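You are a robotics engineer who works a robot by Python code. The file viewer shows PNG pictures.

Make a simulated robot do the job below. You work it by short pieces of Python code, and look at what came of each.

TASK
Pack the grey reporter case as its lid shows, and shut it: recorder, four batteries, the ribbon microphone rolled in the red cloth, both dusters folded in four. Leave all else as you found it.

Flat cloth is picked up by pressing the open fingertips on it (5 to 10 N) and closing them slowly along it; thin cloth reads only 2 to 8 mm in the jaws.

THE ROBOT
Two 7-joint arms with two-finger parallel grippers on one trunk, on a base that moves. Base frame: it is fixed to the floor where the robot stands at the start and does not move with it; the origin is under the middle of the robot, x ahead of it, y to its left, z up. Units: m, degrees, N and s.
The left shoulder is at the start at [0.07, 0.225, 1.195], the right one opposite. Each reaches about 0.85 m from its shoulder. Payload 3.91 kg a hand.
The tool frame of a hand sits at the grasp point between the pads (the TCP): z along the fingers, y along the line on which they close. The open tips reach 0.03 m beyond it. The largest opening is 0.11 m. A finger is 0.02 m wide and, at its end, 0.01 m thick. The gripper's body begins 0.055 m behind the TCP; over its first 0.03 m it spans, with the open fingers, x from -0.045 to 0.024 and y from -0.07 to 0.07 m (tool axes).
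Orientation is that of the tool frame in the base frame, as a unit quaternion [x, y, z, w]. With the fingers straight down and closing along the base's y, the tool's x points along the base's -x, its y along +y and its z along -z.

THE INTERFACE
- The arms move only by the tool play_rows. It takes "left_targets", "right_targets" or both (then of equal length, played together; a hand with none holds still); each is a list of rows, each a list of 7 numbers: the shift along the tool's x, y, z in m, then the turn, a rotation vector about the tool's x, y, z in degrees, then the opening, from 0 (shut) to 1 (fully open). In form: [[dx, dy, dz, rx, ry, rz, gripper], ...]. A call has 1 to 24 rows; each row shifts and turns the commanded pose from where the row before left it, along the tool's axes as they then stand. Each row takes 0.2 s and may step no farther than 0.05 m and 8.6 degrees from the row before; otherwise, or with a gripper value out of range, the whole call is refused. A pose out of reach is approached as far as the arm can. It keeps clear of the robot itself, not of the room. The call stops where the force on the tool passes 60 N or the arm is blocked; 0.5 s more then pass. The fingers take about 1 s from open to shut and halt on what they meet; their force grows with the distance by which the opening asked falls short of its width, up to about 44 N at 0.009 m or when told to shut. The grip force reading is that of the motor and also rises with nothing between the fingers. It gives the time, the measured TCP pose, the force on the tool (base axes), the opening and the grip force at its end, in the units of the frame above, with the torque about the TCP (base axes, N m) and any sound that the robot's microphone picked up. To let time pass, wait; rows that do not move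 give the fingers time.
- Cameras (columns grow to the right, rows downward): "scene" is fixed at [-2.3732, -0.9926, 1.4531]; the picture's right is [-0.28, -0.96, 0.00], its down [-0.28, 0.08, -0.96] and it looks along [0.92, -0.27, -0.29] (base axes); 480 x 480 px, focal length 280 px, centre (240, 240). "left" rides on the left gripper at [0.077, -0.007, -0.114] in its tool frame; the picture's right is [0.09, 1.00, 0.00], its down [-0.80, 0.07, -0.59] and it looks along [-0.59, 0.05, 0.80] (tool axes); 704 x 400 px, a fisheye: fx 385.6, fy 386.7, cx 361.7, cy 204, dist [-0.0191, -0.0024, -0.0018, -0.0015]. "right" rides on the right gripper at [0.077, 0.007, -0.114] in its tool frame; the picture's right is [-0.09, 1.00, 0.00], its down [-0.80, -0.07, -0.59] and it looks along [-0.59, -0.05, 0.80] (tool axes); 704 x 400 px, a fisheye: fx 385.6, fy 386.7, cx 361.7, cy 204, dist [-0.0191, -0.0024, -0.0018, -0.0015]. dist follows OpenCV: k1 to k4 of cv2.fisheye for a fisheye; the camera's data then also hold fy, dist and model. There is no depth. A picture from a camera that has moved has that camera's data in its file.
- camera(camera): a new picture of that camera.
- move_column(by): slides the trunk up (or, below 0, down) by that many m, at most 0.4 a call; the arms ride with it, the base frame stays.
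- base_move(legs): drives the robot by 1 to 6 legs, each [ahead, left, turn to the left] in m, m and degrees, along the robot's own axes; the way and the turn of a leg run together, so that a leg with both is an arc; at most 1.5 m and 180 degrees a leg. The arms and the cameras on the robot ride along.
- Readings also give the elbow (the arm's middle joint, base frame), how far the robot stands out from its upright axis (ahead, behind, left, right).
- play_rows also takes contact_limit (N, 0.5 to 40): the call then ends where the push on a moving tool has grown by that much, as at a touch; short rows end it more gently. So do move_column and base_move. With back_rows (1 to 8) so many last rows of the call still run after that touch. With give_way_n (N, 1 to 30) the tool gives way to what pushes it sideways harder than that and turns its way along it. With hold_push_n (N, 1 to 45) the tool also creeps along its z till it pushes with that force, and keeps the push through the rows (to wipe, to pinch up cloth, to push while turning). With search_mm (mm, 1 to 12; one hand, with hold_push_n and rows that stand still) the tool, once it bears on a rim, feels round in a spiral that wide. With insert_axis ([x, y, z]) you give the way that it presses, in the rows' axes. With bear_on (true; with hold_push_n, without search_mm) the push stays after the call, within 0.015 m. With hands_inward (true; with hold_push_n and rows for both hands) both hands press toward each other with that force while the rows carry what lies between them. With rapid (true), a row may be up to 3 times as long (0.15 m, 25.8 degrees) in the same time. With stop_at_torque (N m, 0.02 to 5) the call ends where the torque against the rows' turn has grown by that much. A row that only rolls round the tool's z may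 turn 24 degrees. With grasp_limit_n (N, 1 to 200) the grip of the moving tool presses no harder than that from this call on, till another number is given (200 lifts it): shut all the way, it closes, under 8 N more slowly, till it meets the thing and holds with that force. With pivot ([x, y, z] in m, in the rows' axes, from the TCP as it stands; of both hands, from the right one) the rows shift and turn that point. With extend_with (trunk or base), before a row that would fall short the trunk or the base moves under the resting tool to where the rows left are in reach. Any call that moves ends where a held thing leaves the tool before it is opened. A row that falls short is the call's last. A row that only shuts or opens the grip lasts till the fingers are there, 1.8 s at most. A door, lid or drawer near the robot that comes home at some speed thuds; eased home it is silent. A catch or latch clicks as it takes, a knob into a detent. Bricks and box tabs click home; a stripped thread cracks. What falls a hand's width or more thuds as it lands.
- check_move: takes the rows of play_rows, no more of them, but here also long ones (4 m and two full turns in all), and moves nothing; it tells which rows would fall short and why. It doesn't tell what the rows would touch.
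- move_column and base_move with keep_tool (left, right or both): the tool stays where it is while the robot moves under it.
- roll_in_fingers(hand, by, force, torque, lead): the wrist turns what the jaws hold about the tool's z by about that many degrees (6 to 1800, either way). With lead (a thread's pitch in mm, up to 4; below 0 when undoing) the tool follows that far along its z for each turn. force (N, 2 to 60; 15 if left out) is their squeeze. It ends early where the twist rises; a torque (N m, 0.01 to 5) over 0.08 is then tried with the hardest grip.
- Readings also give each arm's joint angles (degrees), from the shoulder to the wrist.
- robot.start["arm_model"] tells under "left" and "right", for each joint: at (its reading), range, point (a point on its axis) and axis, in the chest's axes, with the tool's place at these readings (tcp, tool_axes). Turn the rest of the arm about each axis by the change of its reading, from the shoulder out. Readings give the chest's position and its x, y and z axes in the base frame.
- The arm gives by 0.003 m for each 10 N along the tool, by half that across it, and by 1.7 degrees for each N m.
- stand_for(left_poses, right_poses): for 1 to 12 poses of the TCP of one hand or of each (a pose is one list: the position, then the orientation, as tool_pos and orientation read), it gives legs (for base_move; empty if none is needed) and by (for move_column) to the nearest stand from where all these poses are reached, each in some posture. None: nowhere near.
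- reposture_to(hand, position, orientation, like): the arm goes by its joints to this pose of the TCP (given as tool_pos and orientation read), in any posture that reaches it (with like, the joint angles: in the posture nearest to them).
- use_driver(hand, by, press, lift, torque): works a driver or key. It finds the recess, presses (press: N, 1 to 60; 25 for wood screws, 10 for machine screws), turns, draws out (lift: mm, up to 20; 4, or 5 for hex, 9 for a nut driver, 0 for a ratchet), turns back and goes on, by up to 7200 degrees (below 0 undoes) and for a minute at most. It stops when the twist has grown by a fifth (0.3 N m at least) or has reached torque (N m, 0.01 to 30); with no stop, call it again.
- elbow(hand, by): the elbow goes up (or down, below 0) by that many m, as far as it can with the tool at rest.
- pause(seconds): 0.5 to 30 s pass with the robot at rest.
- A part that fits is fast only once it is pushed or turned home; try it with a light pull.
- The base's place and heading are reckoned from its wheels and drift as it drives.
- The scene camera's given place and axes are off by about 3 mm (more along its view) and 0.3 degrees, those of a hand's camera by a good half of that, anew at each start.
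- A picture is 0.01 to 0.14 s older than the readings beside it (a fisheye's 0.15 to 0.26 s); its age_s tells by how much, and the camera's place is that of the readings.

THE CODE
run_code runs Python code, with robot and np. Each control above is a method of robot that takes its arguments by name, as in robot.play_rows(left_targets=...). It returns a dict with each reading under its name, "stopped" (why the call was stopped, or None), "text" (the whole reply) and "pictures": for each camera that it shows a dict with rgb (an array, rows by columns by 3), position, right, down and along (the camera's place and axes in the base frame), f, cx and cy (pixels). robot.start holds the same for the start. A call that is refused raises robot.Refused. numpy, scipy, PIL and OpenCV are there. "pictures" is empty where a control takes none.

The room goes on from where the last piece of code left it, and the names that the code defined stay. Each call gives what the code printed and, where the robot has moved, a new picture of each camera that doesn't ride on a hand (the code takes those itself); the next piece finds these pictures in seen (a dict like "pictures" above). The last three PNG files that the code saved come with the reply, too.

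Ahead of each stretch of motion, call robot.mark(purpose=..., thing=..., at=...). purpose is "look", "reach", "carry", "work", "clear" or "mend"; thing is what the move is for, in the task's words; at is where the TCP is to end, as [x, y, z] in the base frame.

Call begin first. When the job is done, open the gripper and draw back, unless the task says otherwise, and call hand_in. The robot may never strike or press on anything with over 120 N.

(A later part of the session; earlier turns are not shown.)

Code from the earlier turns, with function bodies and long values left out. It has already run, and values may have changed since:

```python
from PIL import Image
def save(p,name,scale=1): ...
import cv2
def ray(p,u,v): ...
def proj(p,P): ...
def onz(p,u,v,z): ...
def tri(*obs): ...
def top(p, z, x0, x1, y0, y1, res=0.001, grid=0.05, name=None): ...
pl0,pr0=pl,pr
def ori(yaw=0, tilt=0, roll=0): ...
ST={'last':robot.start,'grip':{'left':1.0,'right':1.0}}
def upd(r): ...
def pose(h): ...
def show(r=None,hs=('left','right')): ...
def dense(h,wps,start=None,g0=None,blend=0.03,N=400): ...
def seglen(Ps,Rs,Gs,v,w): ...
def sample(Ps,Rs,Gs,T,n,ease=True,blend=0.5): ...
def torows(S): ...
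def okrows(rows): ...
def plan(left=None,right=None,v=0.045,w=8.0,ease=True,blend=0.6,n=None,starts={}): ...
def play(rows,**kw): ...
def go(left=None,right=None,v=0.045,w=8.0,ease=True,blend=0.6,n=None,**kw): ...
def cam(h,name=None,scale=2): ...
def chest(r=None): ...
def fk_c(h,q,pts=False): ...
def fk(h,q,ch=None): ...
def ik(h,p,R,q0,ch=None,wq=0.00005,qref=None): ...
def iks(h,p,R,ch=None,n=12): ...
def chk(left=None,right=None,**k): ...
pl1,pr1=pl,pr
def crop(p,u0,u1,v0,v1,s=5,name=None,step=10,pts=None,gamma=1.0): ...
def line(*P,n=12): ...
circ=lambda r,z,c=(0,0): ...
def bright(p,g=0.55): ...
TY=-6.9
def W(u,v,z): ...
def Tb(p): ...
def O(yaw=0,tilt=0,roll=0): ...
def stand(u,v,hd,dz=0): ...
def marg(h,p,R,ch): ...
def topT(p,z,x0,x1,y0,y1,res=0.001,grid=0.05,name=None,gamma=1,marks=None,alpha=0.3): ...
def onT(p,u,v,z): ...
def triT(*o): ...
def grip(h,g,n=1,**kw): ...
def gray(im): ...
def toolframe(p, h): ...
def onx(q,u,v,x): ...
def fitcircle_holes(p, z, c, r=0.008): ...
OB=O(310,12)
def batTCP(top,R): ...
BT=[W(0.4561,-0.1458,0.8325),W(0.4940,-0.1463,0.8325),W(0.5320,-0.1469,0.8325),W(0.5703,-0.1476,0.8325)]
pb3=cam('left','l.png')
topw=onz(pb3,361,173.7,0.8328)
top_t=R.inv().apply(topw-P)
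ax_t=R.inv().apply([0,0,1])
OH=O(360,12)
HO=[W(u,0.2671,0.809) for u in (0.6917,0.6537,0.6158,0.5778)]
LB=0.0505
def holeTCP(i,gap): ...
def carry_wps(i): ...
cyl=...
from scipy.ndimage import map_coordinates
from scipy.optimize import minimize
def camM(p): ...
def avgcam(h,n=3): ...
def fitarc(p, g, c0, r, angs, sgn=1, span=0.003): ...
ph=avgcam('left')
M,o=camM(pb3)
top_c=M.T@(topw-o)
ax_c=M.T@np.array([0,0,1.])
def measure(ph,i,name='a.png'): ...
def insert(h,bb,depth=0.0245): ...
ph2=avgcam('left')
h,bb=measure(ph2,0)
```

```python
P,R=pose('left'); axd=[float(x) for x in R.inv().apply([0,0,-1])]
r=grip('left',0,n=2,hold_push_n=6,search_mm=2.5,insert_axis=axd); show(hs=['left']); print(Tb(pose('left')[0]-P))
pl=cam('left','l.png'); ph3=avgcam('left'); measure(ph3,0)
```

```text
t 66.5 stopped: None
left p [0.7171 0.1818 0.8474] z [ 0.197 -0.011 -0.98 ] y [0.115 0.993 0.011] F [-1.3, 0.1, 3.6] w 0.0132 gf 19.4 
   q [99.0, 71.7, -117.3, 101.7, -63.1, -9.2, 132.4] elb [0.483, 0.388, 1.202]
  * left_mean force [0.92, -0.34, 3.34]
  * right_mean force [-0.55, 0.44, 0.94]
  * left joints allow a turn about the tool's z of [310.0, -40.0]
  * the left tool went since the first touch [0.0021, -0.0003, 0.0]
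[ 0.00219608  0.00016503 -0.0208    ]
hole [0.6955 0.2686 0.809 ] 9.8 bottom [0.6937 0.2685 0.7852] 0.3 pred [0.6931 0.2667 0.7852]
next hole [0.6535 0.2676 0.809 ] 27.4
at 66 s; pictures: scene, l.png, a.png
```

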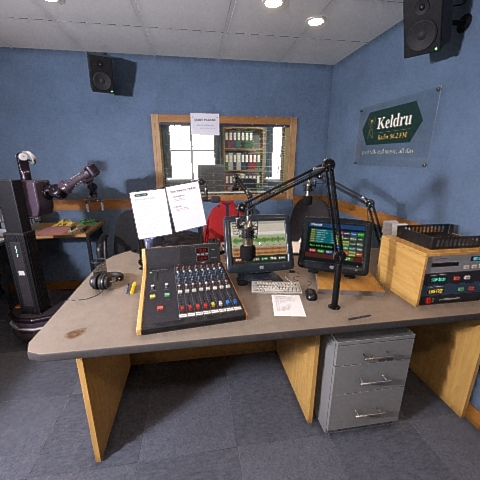

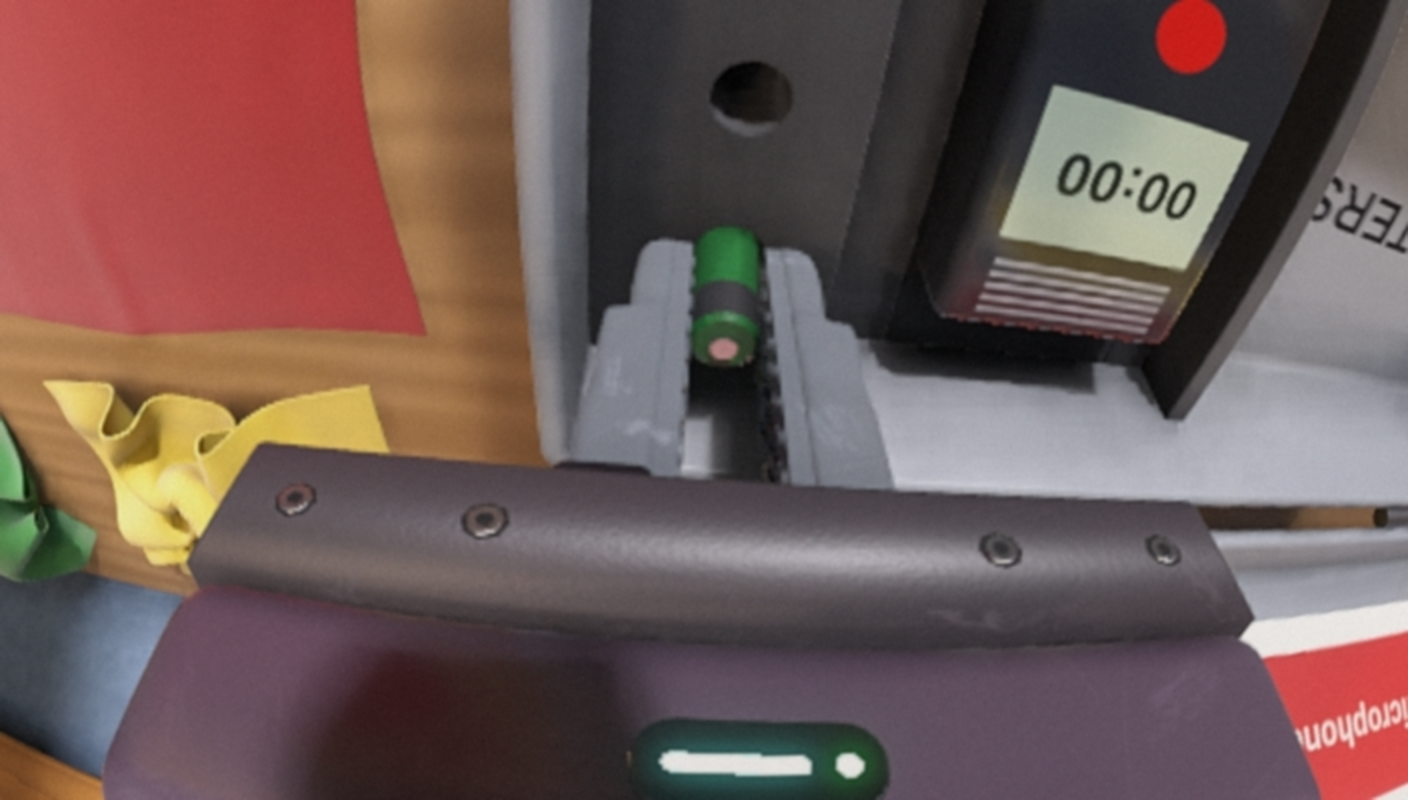

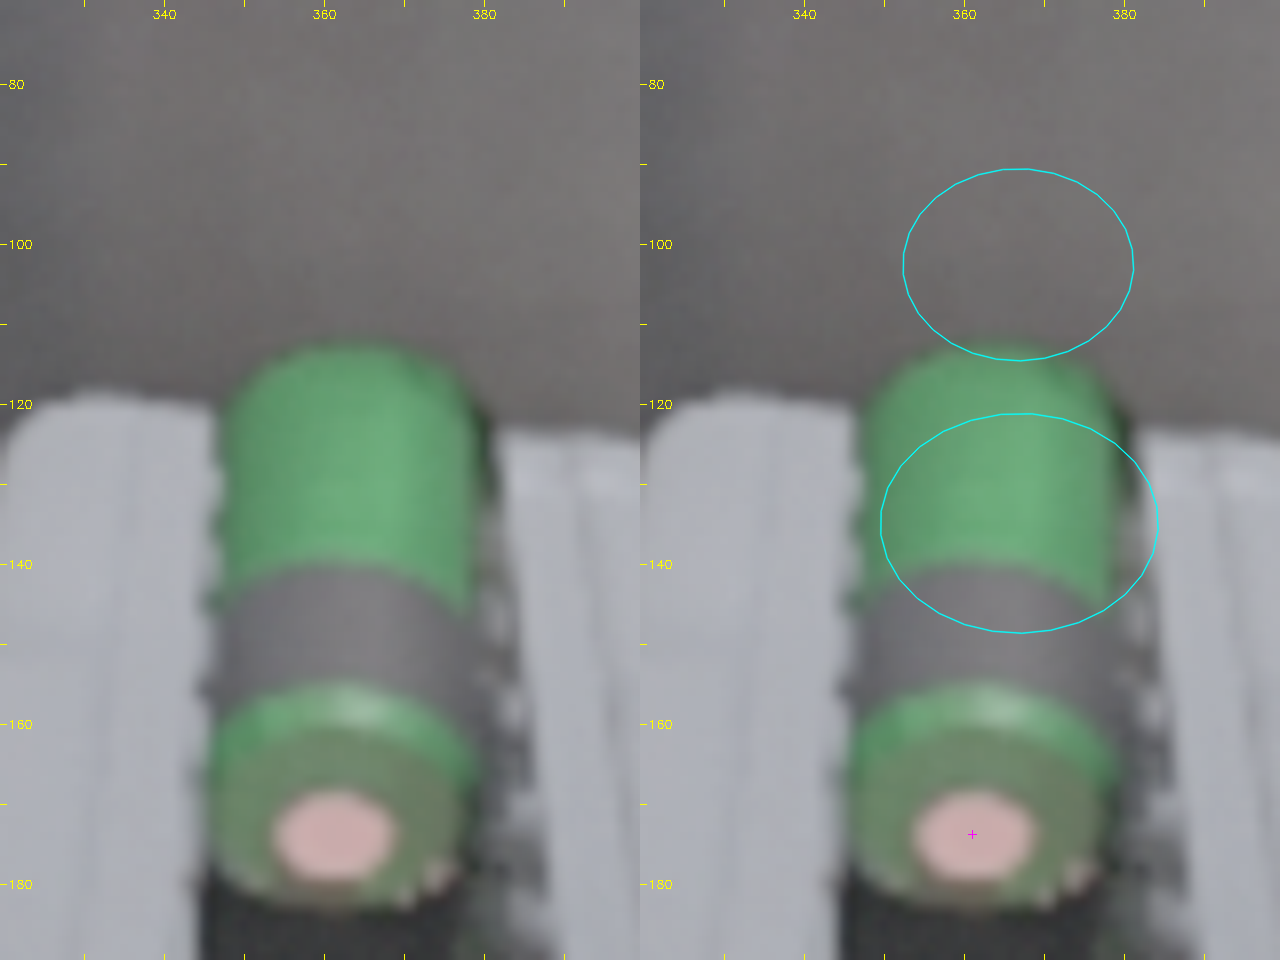

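```python
def release_and_next(j):
    P,R=pose('left')
    robot.mark(purpose='clear',thing='battery',at=list(P+[0,0,0.05]))
    grip('left',0.19)
    P,R=pose('left')
    if j is None: return
    g=batTCP(BT[j],OB)
    lw=[(P+[0,0,0.04],OH,0.19),(P+W(-0.01,-0.03,0.07),O(356,12),0.22),(g+W(0,0.04,0.075),O(314,12),0.26),(g+[0,0,0.04],OB,0.26)]
    r=chk(lw); assert 'short' not in r['text']
    robot.mark(purpose='reach',thing=['first','second','third','fourth'][j]+' battery',at=list(g))
    go(lw,blend=0.5); show(hs=['left'])
    p=cam('left','l.png')
    crop(p,300,460,40,200,6,'a.png',gamma=0.7,pts=[[BT[j]+W(-0.0007,0.0004,0)]])
    return p
pn=release_and_next(1)
```

```text
CHECK: every row is in reach
t 71.2 stopped: None
left p [ 0.4684 -0.2009  0.8819] z [ 0.12  -0.171 -0.978] y [0.838 0.546 0.007] F [0.9, 0.3, -1.7] w 0.0281 gf 0.1 
   q [96.6, 9.0, -105.5, 110.5, -69.3, -10.2, 154.1] elb [0.569, 0.086, 1.221]
  * left joints allow a turn about the tool's z of [270.0, -20.0]
at 71 s; pictures: scene, l.png, a.png
```

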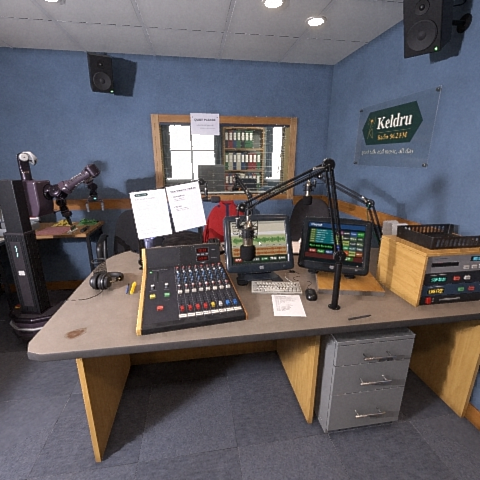

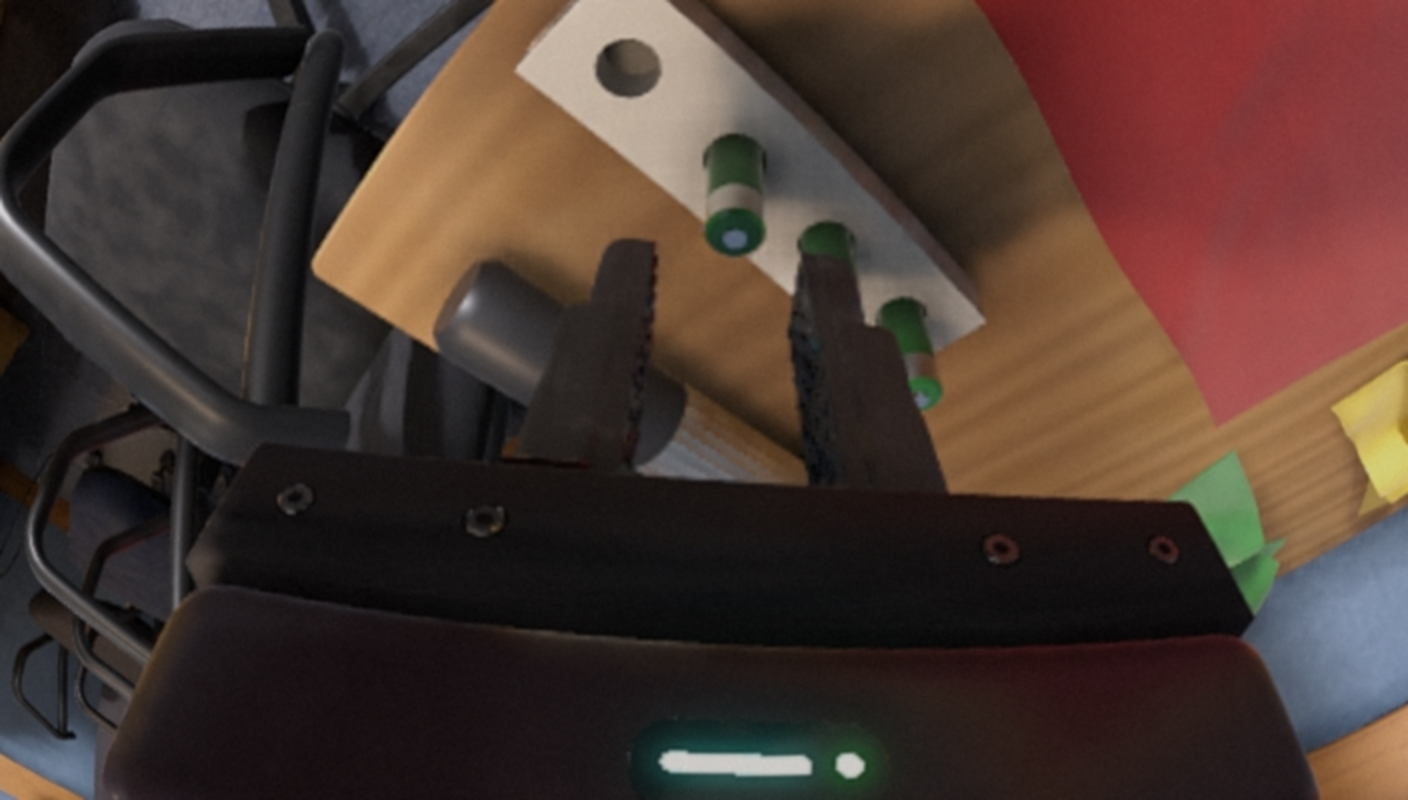

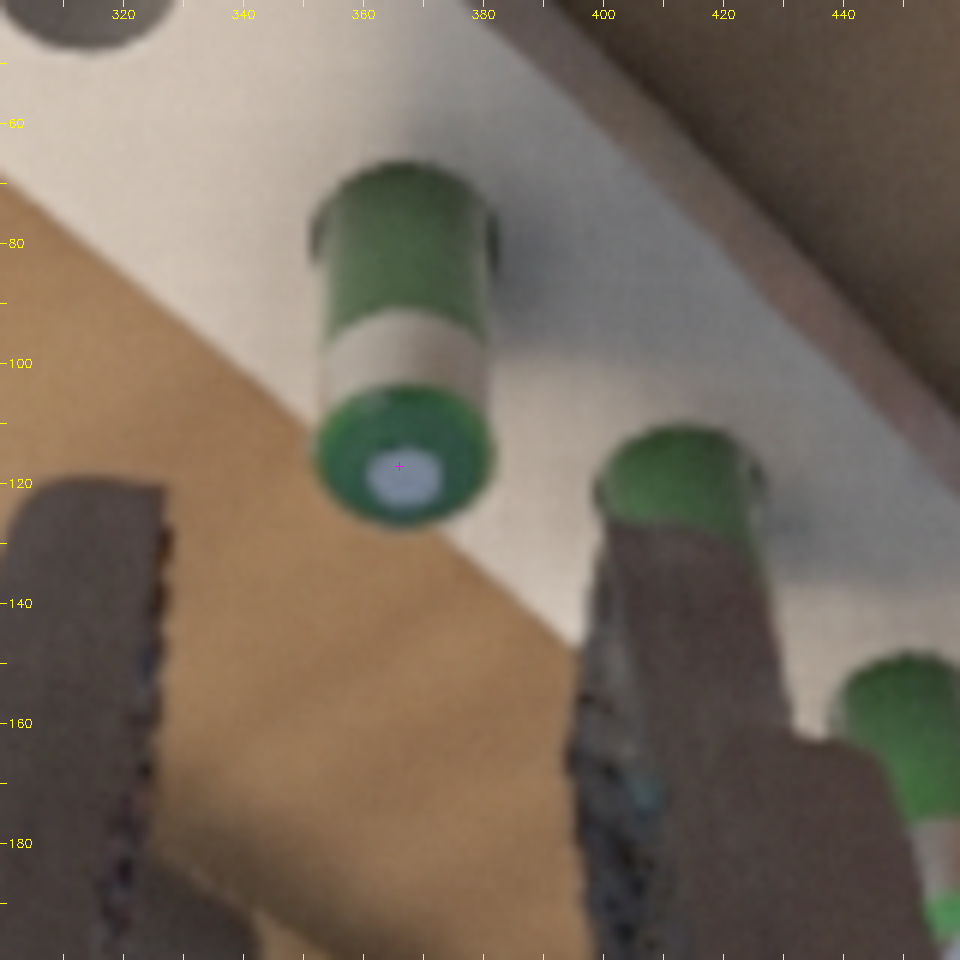

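```python
LB=0.050
def nub(p,c=(361,174),w=13):
    a=cv2.GaussianBlur(p['rgb'].astype(np.float32),(0,0),0.8)[c[1]-w:c[1]+w,c[0]-w:c[0]+w]
    s=a[...,2]; m=(s>(s.max()+np.median(s))/2).astype(np.uint8)
    n,lab,st,ce=cv2.connectedComponentsWithStats(m); k=1+np.argmin([np.hypot(*(ce[i]-w))+100*(st[i,4]<50) for i in range(1,n)])
    return ce[k]+[c[0]-w,c[1]-w],st[k,4]
HO=[W(u,0.2669,0.809) for u in (0.6914,0.6534,0.6154,0.5774)]
def pick_and_carry(j):
    global top_t,ax_t,top_c,ax_c
    go([(batTCP(BT[j],OB),OB,0.24)],v=0.025)
    grip('left',0,grasp_limit_n=20); show(hs=['left'])
    assert 0.011<ST['last']['left_gripper_width']<0.016
    p=avgcam('left',2); uv,ar=nub(p); print('nub',uv,ar)
    P,R=pose('left'); topw=onz(p,*uv,0.8350); top_t=R.inv().apply(topw-P); ax_t=R.inv().apply([0,0,1]); print(top_t)
    M,o=camM(p); top_c=M.T@(topw-o); ax_c=M.T@np.array([0,0,1.])
    lw=carry_wps(j); lw[-1]=(lw[-1][0]+W(0,-0.0008,-0.001),OH); r=chk(lw); assert 'short' not in r['text']
    robot.mark(purpose='carry',thing=['first','second','third','fourth'][j]+' battery',at=list(holeTCP(j,-0.021)))
    go(lw,blend=0.5); show(hs=['left']); print(Tb(pose('left')[0]))
    ph=avgcam('left'); save(ph,'l.png',2)
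    return measure(ph,j)
h,bb=pick_and_carry(1)
```

```text
t 73.6 stopped: None
left p [ 0.4705 -0.2007  0.844 ] z [ 0.108 -0.172 -0.979] y [ 0.838  0.546 -0.003] F [1.6, -0.4, 0.5] w 0.0132 gf 17.4 
   q [92.5, 8.3, -109.8, 107.1, -64.7, -13.6, 150.6] elb [0.57, 0.083, 1.201]
  * left_mean force [1.45, -0.72, -1.01]
  * right_mean force [0.16, 1.29, 1.6]
  * left joints allow a turn about the tool's z of [230.0, -30.0]
nub [361.23584906 175.89622642] 106
[-0.00133835 -0.00047285  0.00947041]
CHECK: every row is in reach
t 77.4 stopped: None
left p [0.6786 0.1862 0.8689] z [ 0.209 -0.033 -0.977] y [ 0.125  0.992 -0.007] F [0.1, 0.1, -0.6] w 0.0132 gf 17.1 
   q [98.8, 80.3, -112.4, 112.4, -67.6, -12.1, 133.6] elb [0.449, 0.415, 1.196]
  * left joints allow a turn about the tool's z of [310.0, -30.0]
[0.65131565 0.26637628 0.8689    ]
hole [0.6533 0.2666 0.809 ] 27.8 bottom [0.6547 0.2654 0.8099] 24.8 pred [0.6545 0.2653 0.8099]
next hole [0.6154 0.2672 0.809 ] 28.2
at 77 s; pictures: scene, l.png, a.png
```

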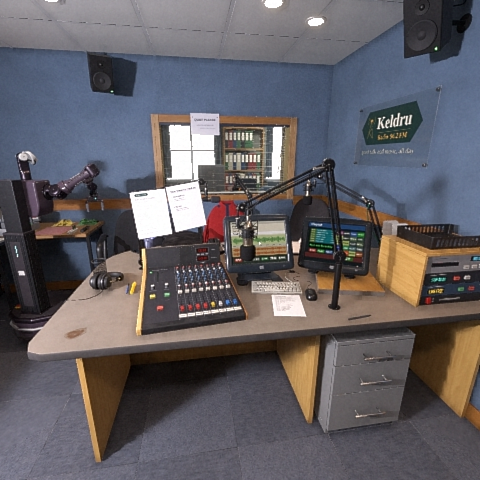

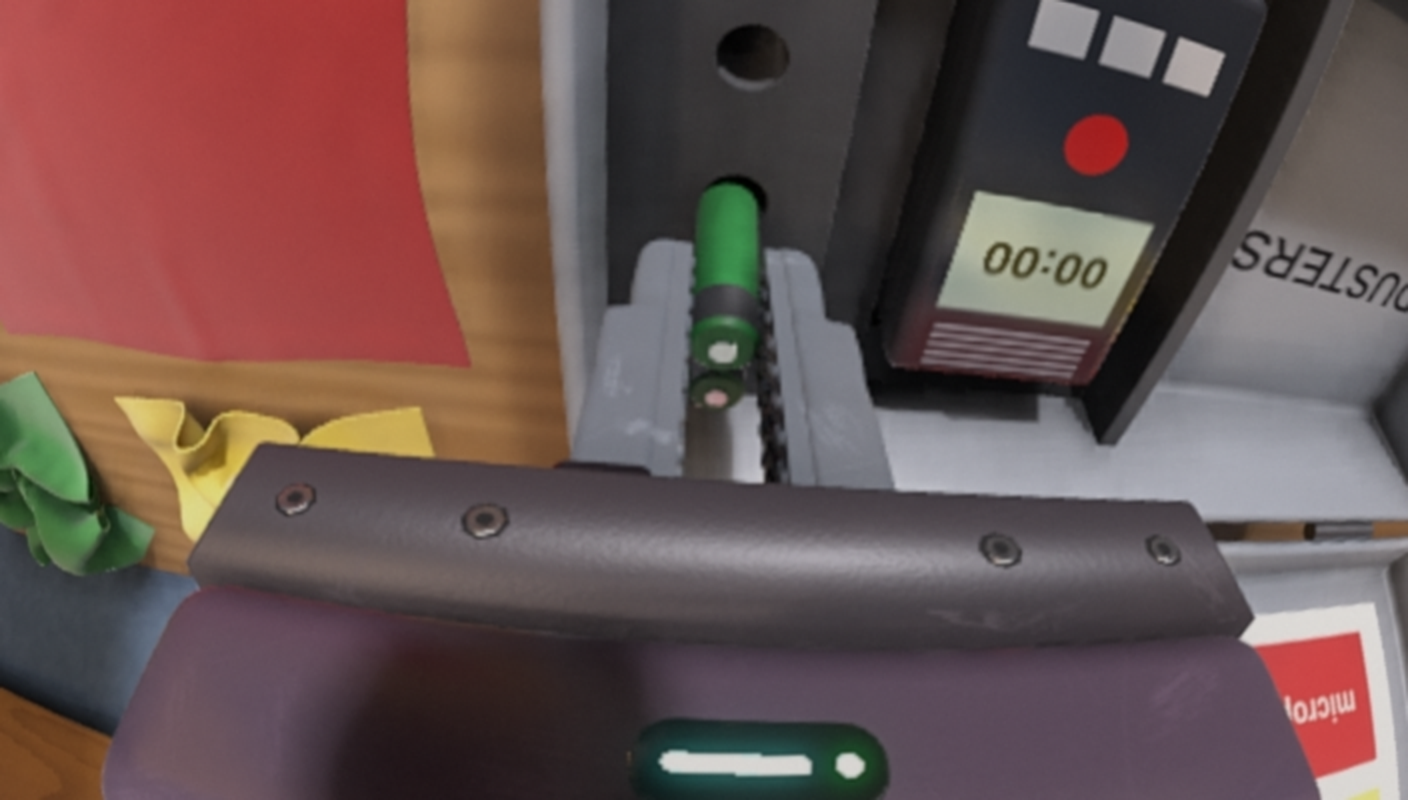

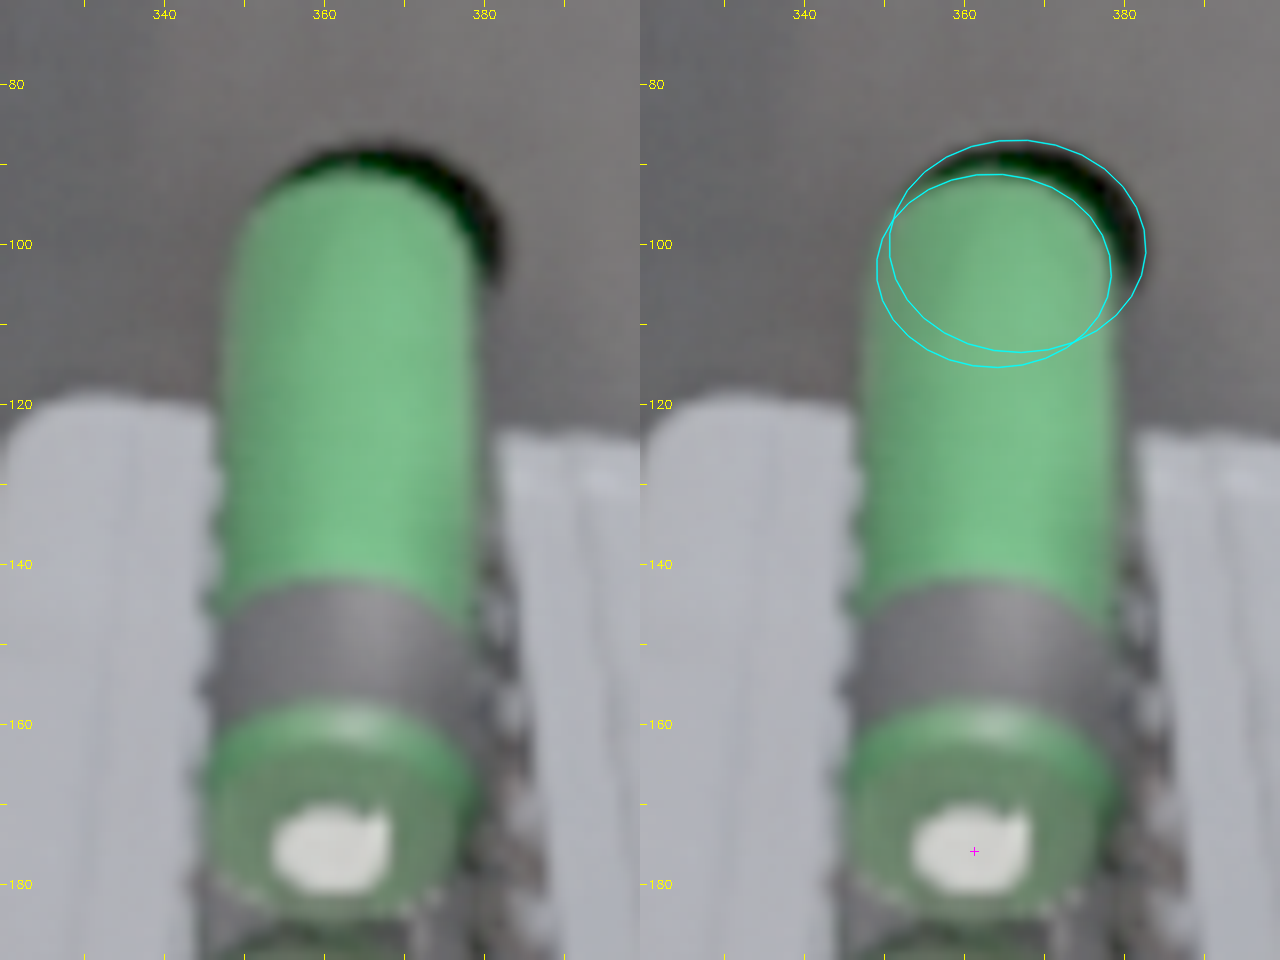

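```python
def insert(h,bb,depth=0.023,lim=8):
    P,R=pose('left'); d=np.r_[(h-bb)[:2],0]; gap=bb[2]-0.809
    zs=[max(0,gap-0.002),max(0,gap-0.001)]+list(np.linspace(gap,gap+depth,7)[1:])
    S=[(P,R,0)]+[(P+d-[0,0,z],R,0) for z in zs]
    play({'left':torows(S)},contact_limit=lim); show(hs=['left']); P2=pose('left')[0]
    print('moved',Tb(P2-P).round(4),'asked',Tb(d).round(4),'depth',round(P[2]-P2[2]-gap,4)); return P[2]-P2[2]-gap
dep=insert(h,bb); ph=avgcam('left'); save(ph,'l.png',2); 
if dep<0.01: h,bb=measure(ph,1)
```

```text
STOPPED stopped in row 8 (left hand): the force on the tool changed by as much as was asked; the commanded pose now lies on the row's line, as far along as the tool got
t 79.8 stopped: stopped in row 8 (left hand): the force on the tool changed by as much as was asked; the commanded pose now lies on the row's line, as far along as the tool got
left p [0.6774 0.1875 0.847 ] z [ 0.209 -0.035 -0.977] y [ 0.125  0.992 -0.009] F [-0.9, -0.1, -0.5] w 0.0132 gf 18.0 
   q [99.9, 79.4, -118.0, 111.3, -62.9, -13.0, 132.7] elb [0.452, 0.412, 1.196]
  * left joints allow a turn about the tool's z of [300.0, -40.0]
  * stopped in row 8 (left hand) the force on the tool changed by as much as was asked; the commanded pose now lies on the row's line, as far along as the tool got
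moved [-0.0013  0.0011 -0.0219] asked [-0.0013  0.0013  0.    ] depth 0.021
at 80 s; pictures: scene, l.png
```

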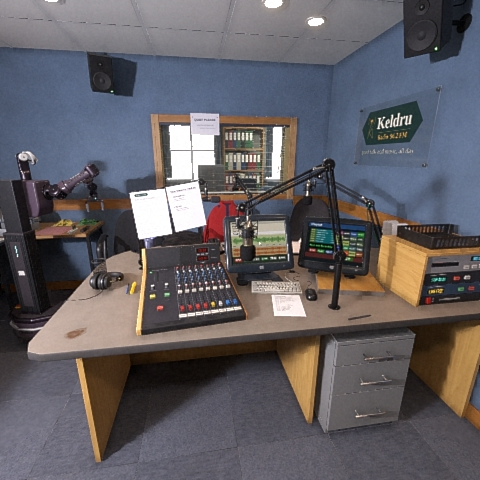

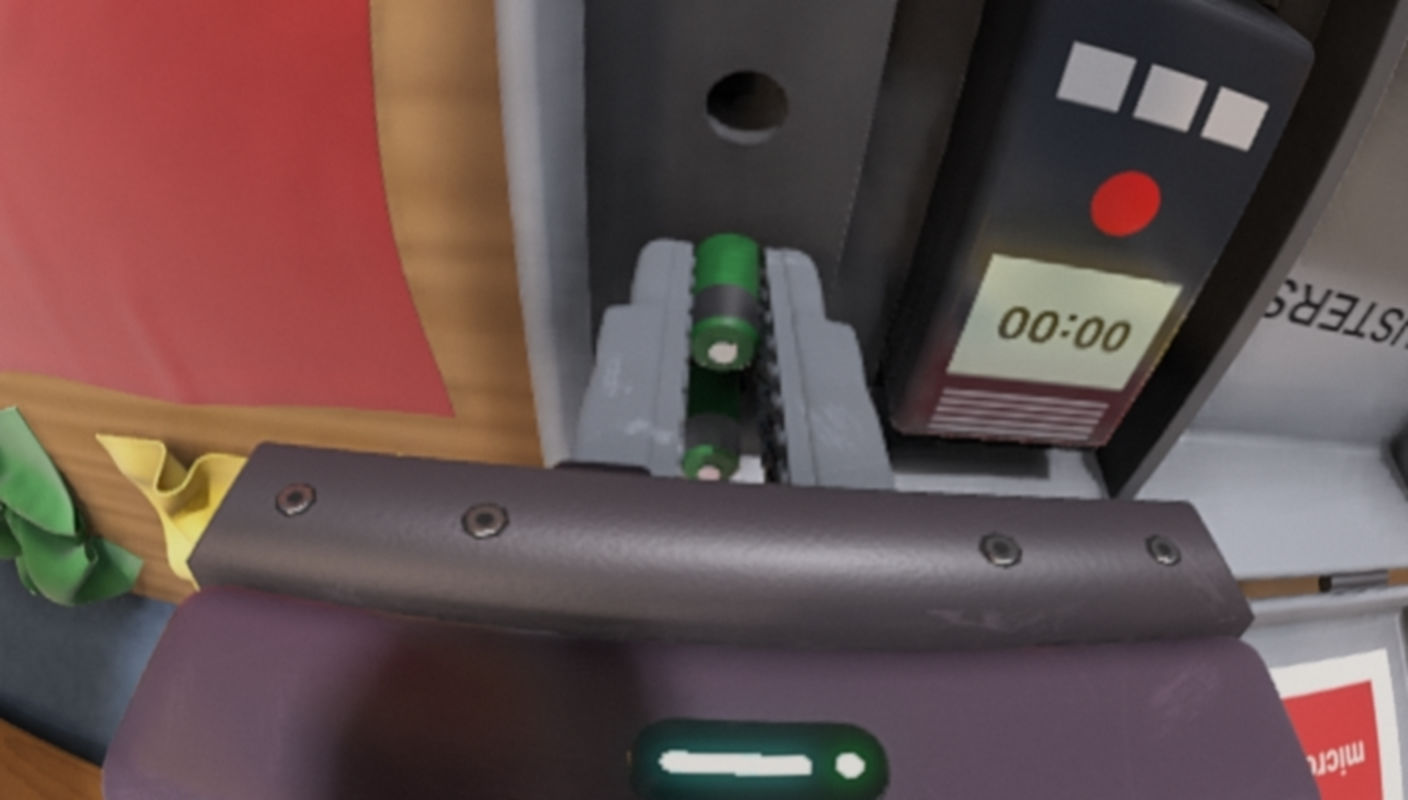

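```python
def fetch(j):
    global top_t,ax_t,top_c,ax_c
    nm=['first','second','third','fourth'][j]+' battery'
    P,R=pose('left')
    robot.mark(purpose='clear',thing='battery',at=list(P+[0,0,0.05]))
    grip('left',0.19)
    P,R=pose('left'); g=batTCP(BT[j]+W(0.0008,-0.0003,0),OB)
    lw=[(P+[0,0,0.04],OH,0.19),(P+W(-0.01,-0.03,0.07),O(356,12),0.22),(g+W(0,0.04,0.075),O(314,12),0.26),(g+[0,0,0.05],OB,0.26),(g+[0,0,0.025],OB,0.26),(g+[0,0,0.001],OB,0.25)]
    r=chk(lw); assert 'short' not in r['text']
    robot.mark(purpose='reach',thing=nm,at=list(g))
    r=go(lw,blend=0.5); assert not r['stopped']
    p=cam('left'); uv,ar=nub(p); print('nub open',uv,ar); assert np.hypot(*(uv-[361,175]))<8
    grip('left',0,grasp_limit_n=20); show(hs=['left'])
    assert 0.011<ST['last']['left_gripper_width']<0.016
    p=avgcam('left',2); uv,ar=nub(p); print('nub',uv,ar)
    P,R=pose('left'); topw=onz(p,*uv,0.8350); top_t=R.inv().apply(topw-P); ax_t=R.inv().apply([0,0,1]); print(top_t)
    M,o=camM(p); top_c=M.T@(topw-o); ax_c=M.T@np.array([0,0,1.])
    lw=carry_wps(j); lw[-1]=(lw[-1][0]+W(-0.0005,0,0.0),OH); r=chk(lw); assert 'short' not in r['text']
    robot.mark(purpose='carry',thing=nm,at=list(holeTCP(j,-0.021)))
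    go(lw,blend=0.5); show(hs=['left']); print(Tb(pose('left')[0]))
    ph=avgcam('left'); save(ph,'l.png',2)
    return measure(ph,j)
h,bb=fetch(2)
```

```text
CHECK: every row is in reach
nub open [356.11881188 173.        ] 101
t 86.2 stopped: None
left p [ 0.5095 -0.2056  0.8443] z [ 0.113 -0.172 -0.979] y [0.838 0.545 0.001] F [-0.7, -2.6, 1.9] w 0.0132 gf 16.7 
   q [93.0, 10.6, -109.5, 102.5, -63.9, -11.2, 144.2] elb [0.573, 0.095, 1.1999]
  * left_mean force [-0.93, -3.07, 0.17]
  * right_mean force [0.56, 0.31, 1.4]
  * left joints allow a turn about the tool's z of [240.0, -30.0]
nub [361.60204082 173.94897959] 98
[-0.00034713 -0.00046638  0.00957585]
CHECK: every row is in reach
t 89.8 stopped: None
left p [0.64   0.1918 0.8722] z [ 0.21  -0.026 -0.977] y [ 0.117  0.993 -0.002] F [1.8, -1.0, -3.5] w 0.0132 gf 17.3 
   q [98.7, 86.2, -111.6, 120.6, -69.8, -15.0, 136.1] elb [0.423, 0.43, 1.191]
  * left joints allow a turn about the tool's z of [300.0, -30.0]
[0.61232245 0.26729844 0.8722    ]
hole [0.6154 0.2661 0.809 ] 24.8 bottom [0.6147 0.2661 0.8129] 26.7 pred [0.6145 0.2665 0.8129]
next hole [0.5775 0.2664 0.809 ] 19.1
at 90 s; pictures: scene, l.png, a.png
```

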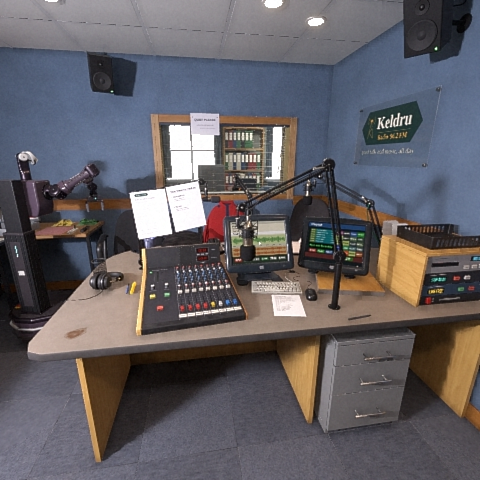

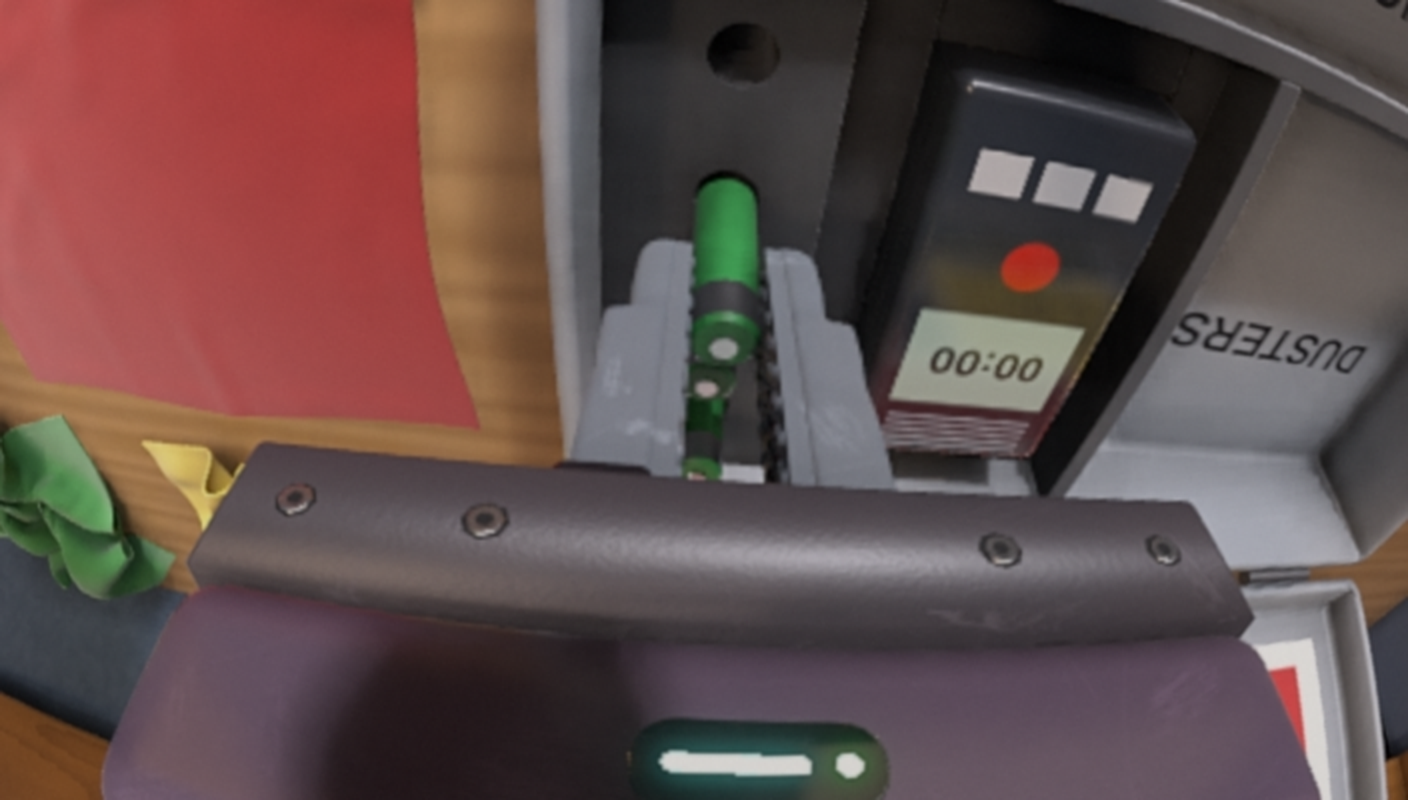

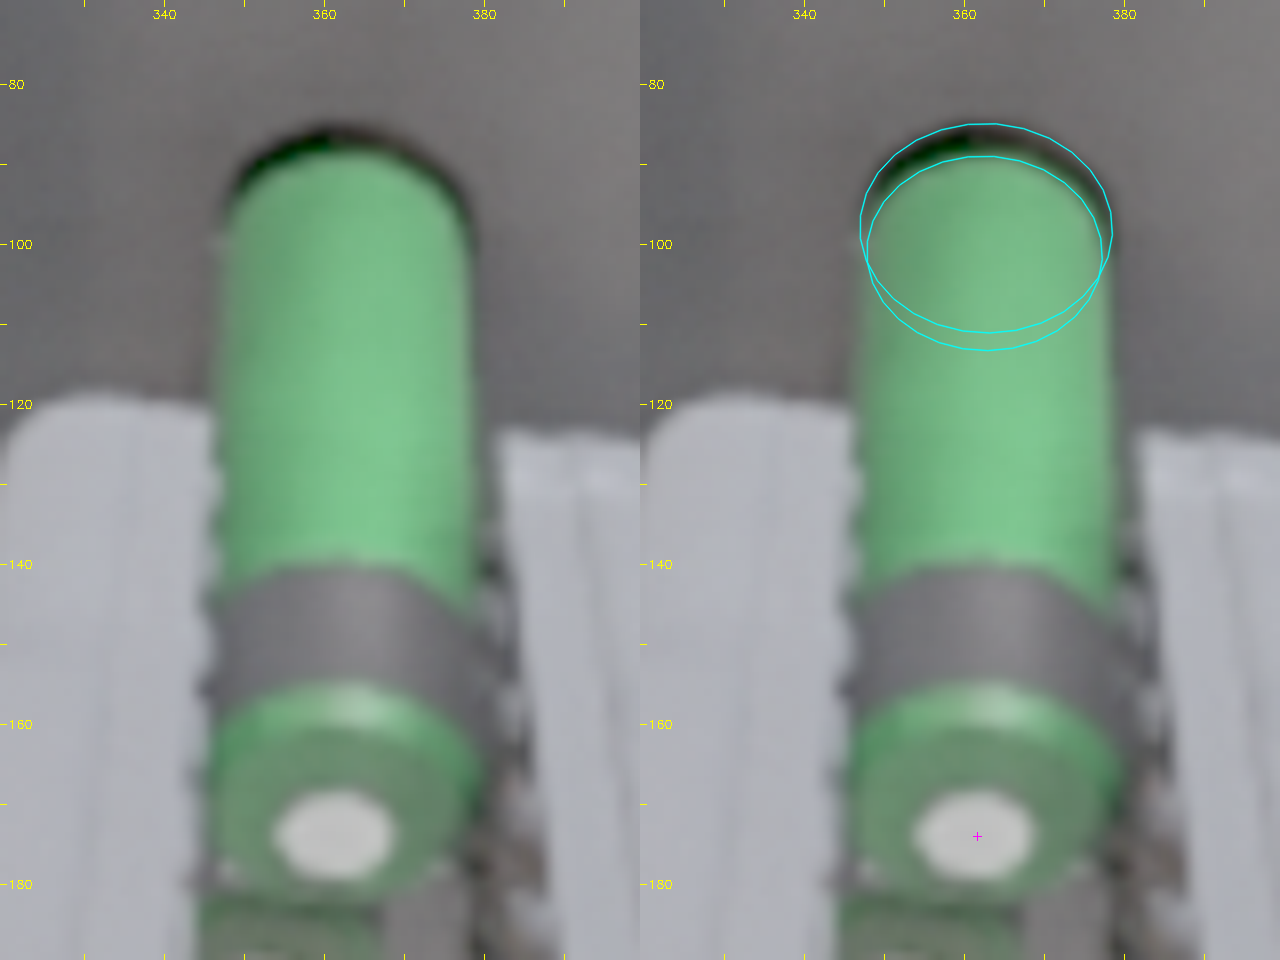

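```python
dep=insert(h,bb)
if dep>0.019:
    BT[3]=BT[3]+W(-0.0012,-0.0005,0)
    h,bb=fetch(3)
else:
    ph=avgcam('left'); save(ph,'l.png',2); h,bb=measure(ph,2)
```

```text
STOPPED stopped in row 8 (left hand): the force on the tool changed by as much as was asked; the commanded pose now lies on the row's line, as far along as the tool got
t 92.2 stopped: stopped in row 8 (left hand): the force on the tool changed by as much as was asked; the commanded pose now lies on the row's line, as far along as the tool got
left p [0.64   0.192  0.8473] z [ 0.21  -0.026 -0.977] y [ 0.117  0.993 -0.002] F [1.7, 0.5, -1.2] w 0.0132 gf 16.9 
   q [95.2, 85.0, -113.3, 118.8, -64.9, -16.9, 134.5] elb [0.428, 0.428, 1.189]
  * left joints allow a turn about the tool's z of [300.0, -30.0]
  * stopped in row 8 (left hand) the force on the tool changed by as much as was asked; the commanded pose now lies on the row's line, as far along as the tool got
moved [-0.      0.0002 -0.0249] asked [0.0007 0.0001 0.    ] depth 0.021
CHECK: every row is in reach
nub open [365.90291262 176.93203883] 103
t 98.4 stopped: None
left p [ 0.5444 -0.2108  0.8444] z [ 0.11  -0.173 -0.979] y [ 0.838  0.546 -0.002] F [1.4, -1.1, 0.2] w 0.0132 gf 16.3 
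   q [91.7, 11.9, -108.4, 96.6, -63.7, -9.3, 137.3] elb [0.575, 0.101, 1.195]
  * left_mean force [1.32, -1.29, -0.73]
  * right_mean force [1.83, -1.21, 0.05]
  * left joints allow a turn about the tool's z of [330.0, -40.0]
nub [361.08256881 176.19266055] 109
[-0.0017645  -0.00040324  0.00997334]
CHECK: every row is in reach
t 102.0 stopped: None
left p [0.602  0.1962 0.872 ] z [ 0.209 -0.027 -0.977] y [ 0.121  0.993 -0.001] F [1.1, 0.8, -1.3] w 0.0132 gf 16.8 
   q [102.1, 91.9, -115.5, 128.0, -71.1, -17.7, 137.2] elb [0.396, 0.443, 1.186]
  * left joints allow a turn about the tool's z of [310.0, -30.0]
[0.57406907 0.26710137 0.872     ]
hole [0.5774 0.266  0.809 ] 14.6 bottom [0.5778 0.2664 0.8125] 23.8 pred [0.5776 0.2663 0.8125]
at 102 s; pictures: scene, l.png, a.png
```

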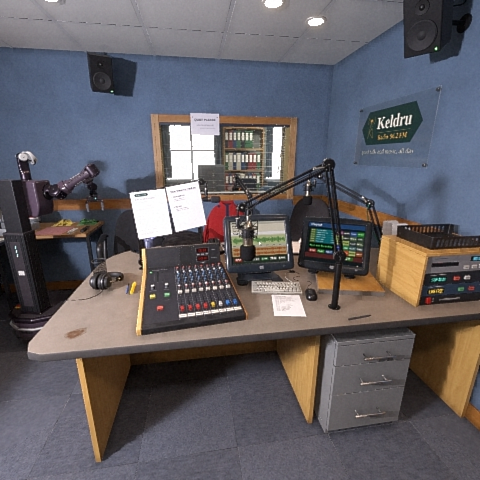

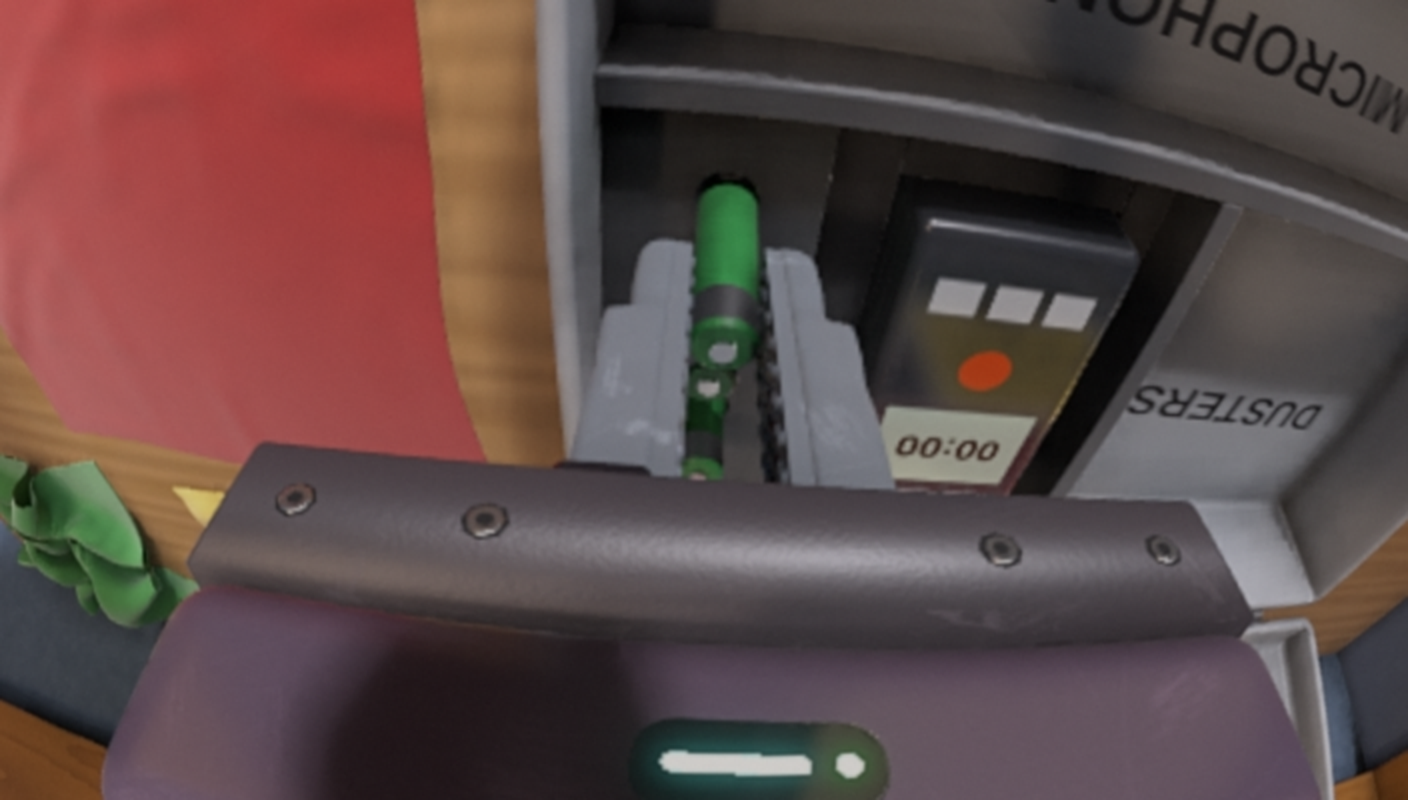

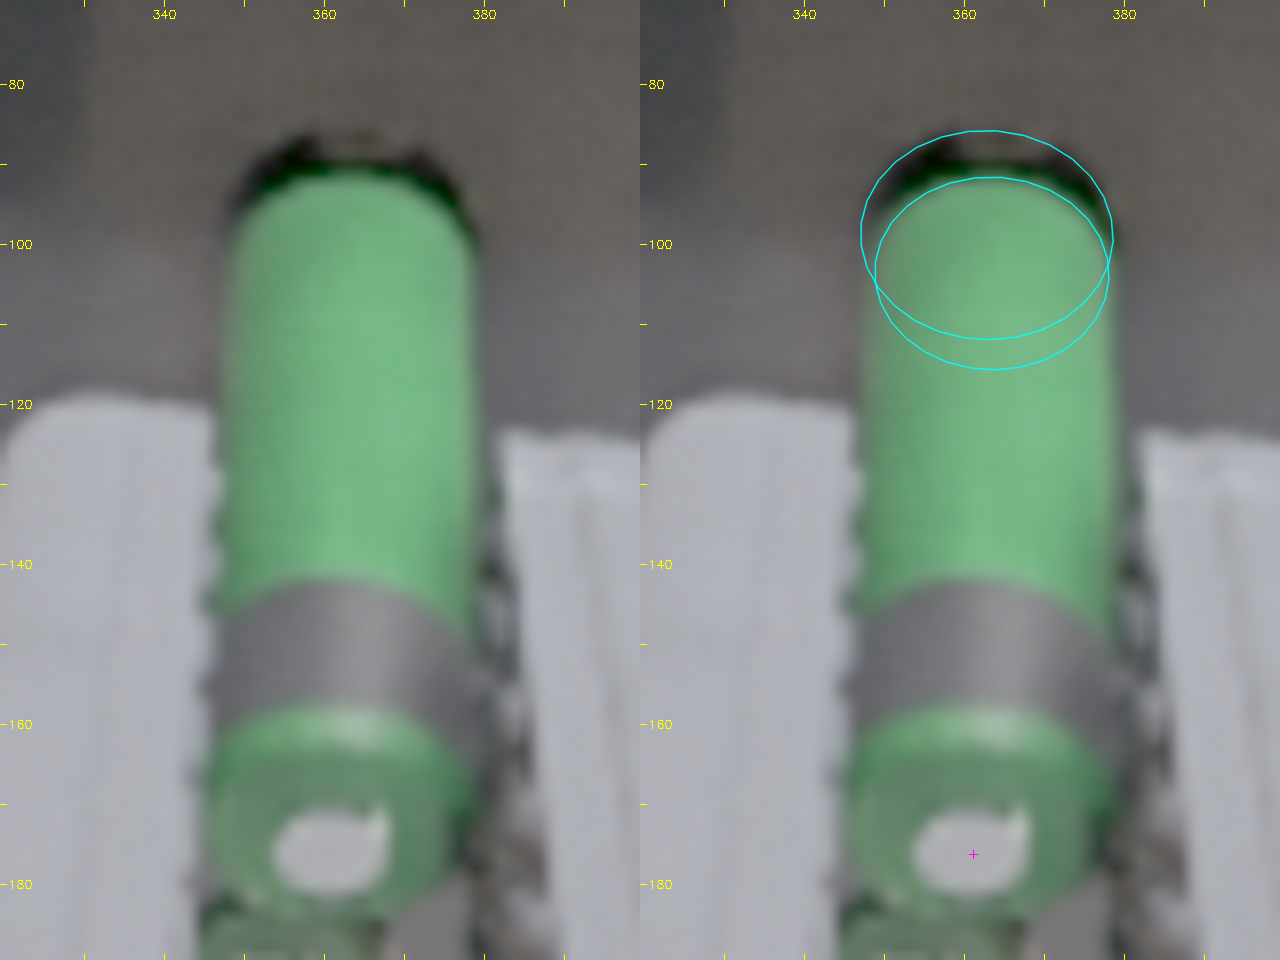

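```python
dep=insert(h,bb); ph=avgcam('left'); save(ph,'l.png',2)
if dep<0.019: h,bb=measure(ph,3)
topT(pl0,0.78,0.40,0.80,-0.32,0.26,0.0005,0.02,'a.png',0.8)
topT(pl1,0.78,0.40,0.80,-0.32,0.26,0.0005,0.02,'b.png',0.8)
```

```text
t 104.0 stopped: None
left p [0.6009 0.1964 0.8473] z [ 0.212 -0.025 -0.977] y [0.12  0.993 0.001] F [1.6, 4.8, 4.4] w 0.0132 gf 16.9 
   q [98.5, 90.6, -117.8, 126.2, -65.5, -20.4, 135.5] elb [0.402, 0.441, 1.186]
  * left joints allow a turn about the tool's z of [300.0, -30.0]
moved [-0.0011  0.0001 -0.0247] asked [-0.0004 -0.0004  0.    ] depth 0.0212
at 104 s; pictures: scene, l.png, a.png, b.png
```

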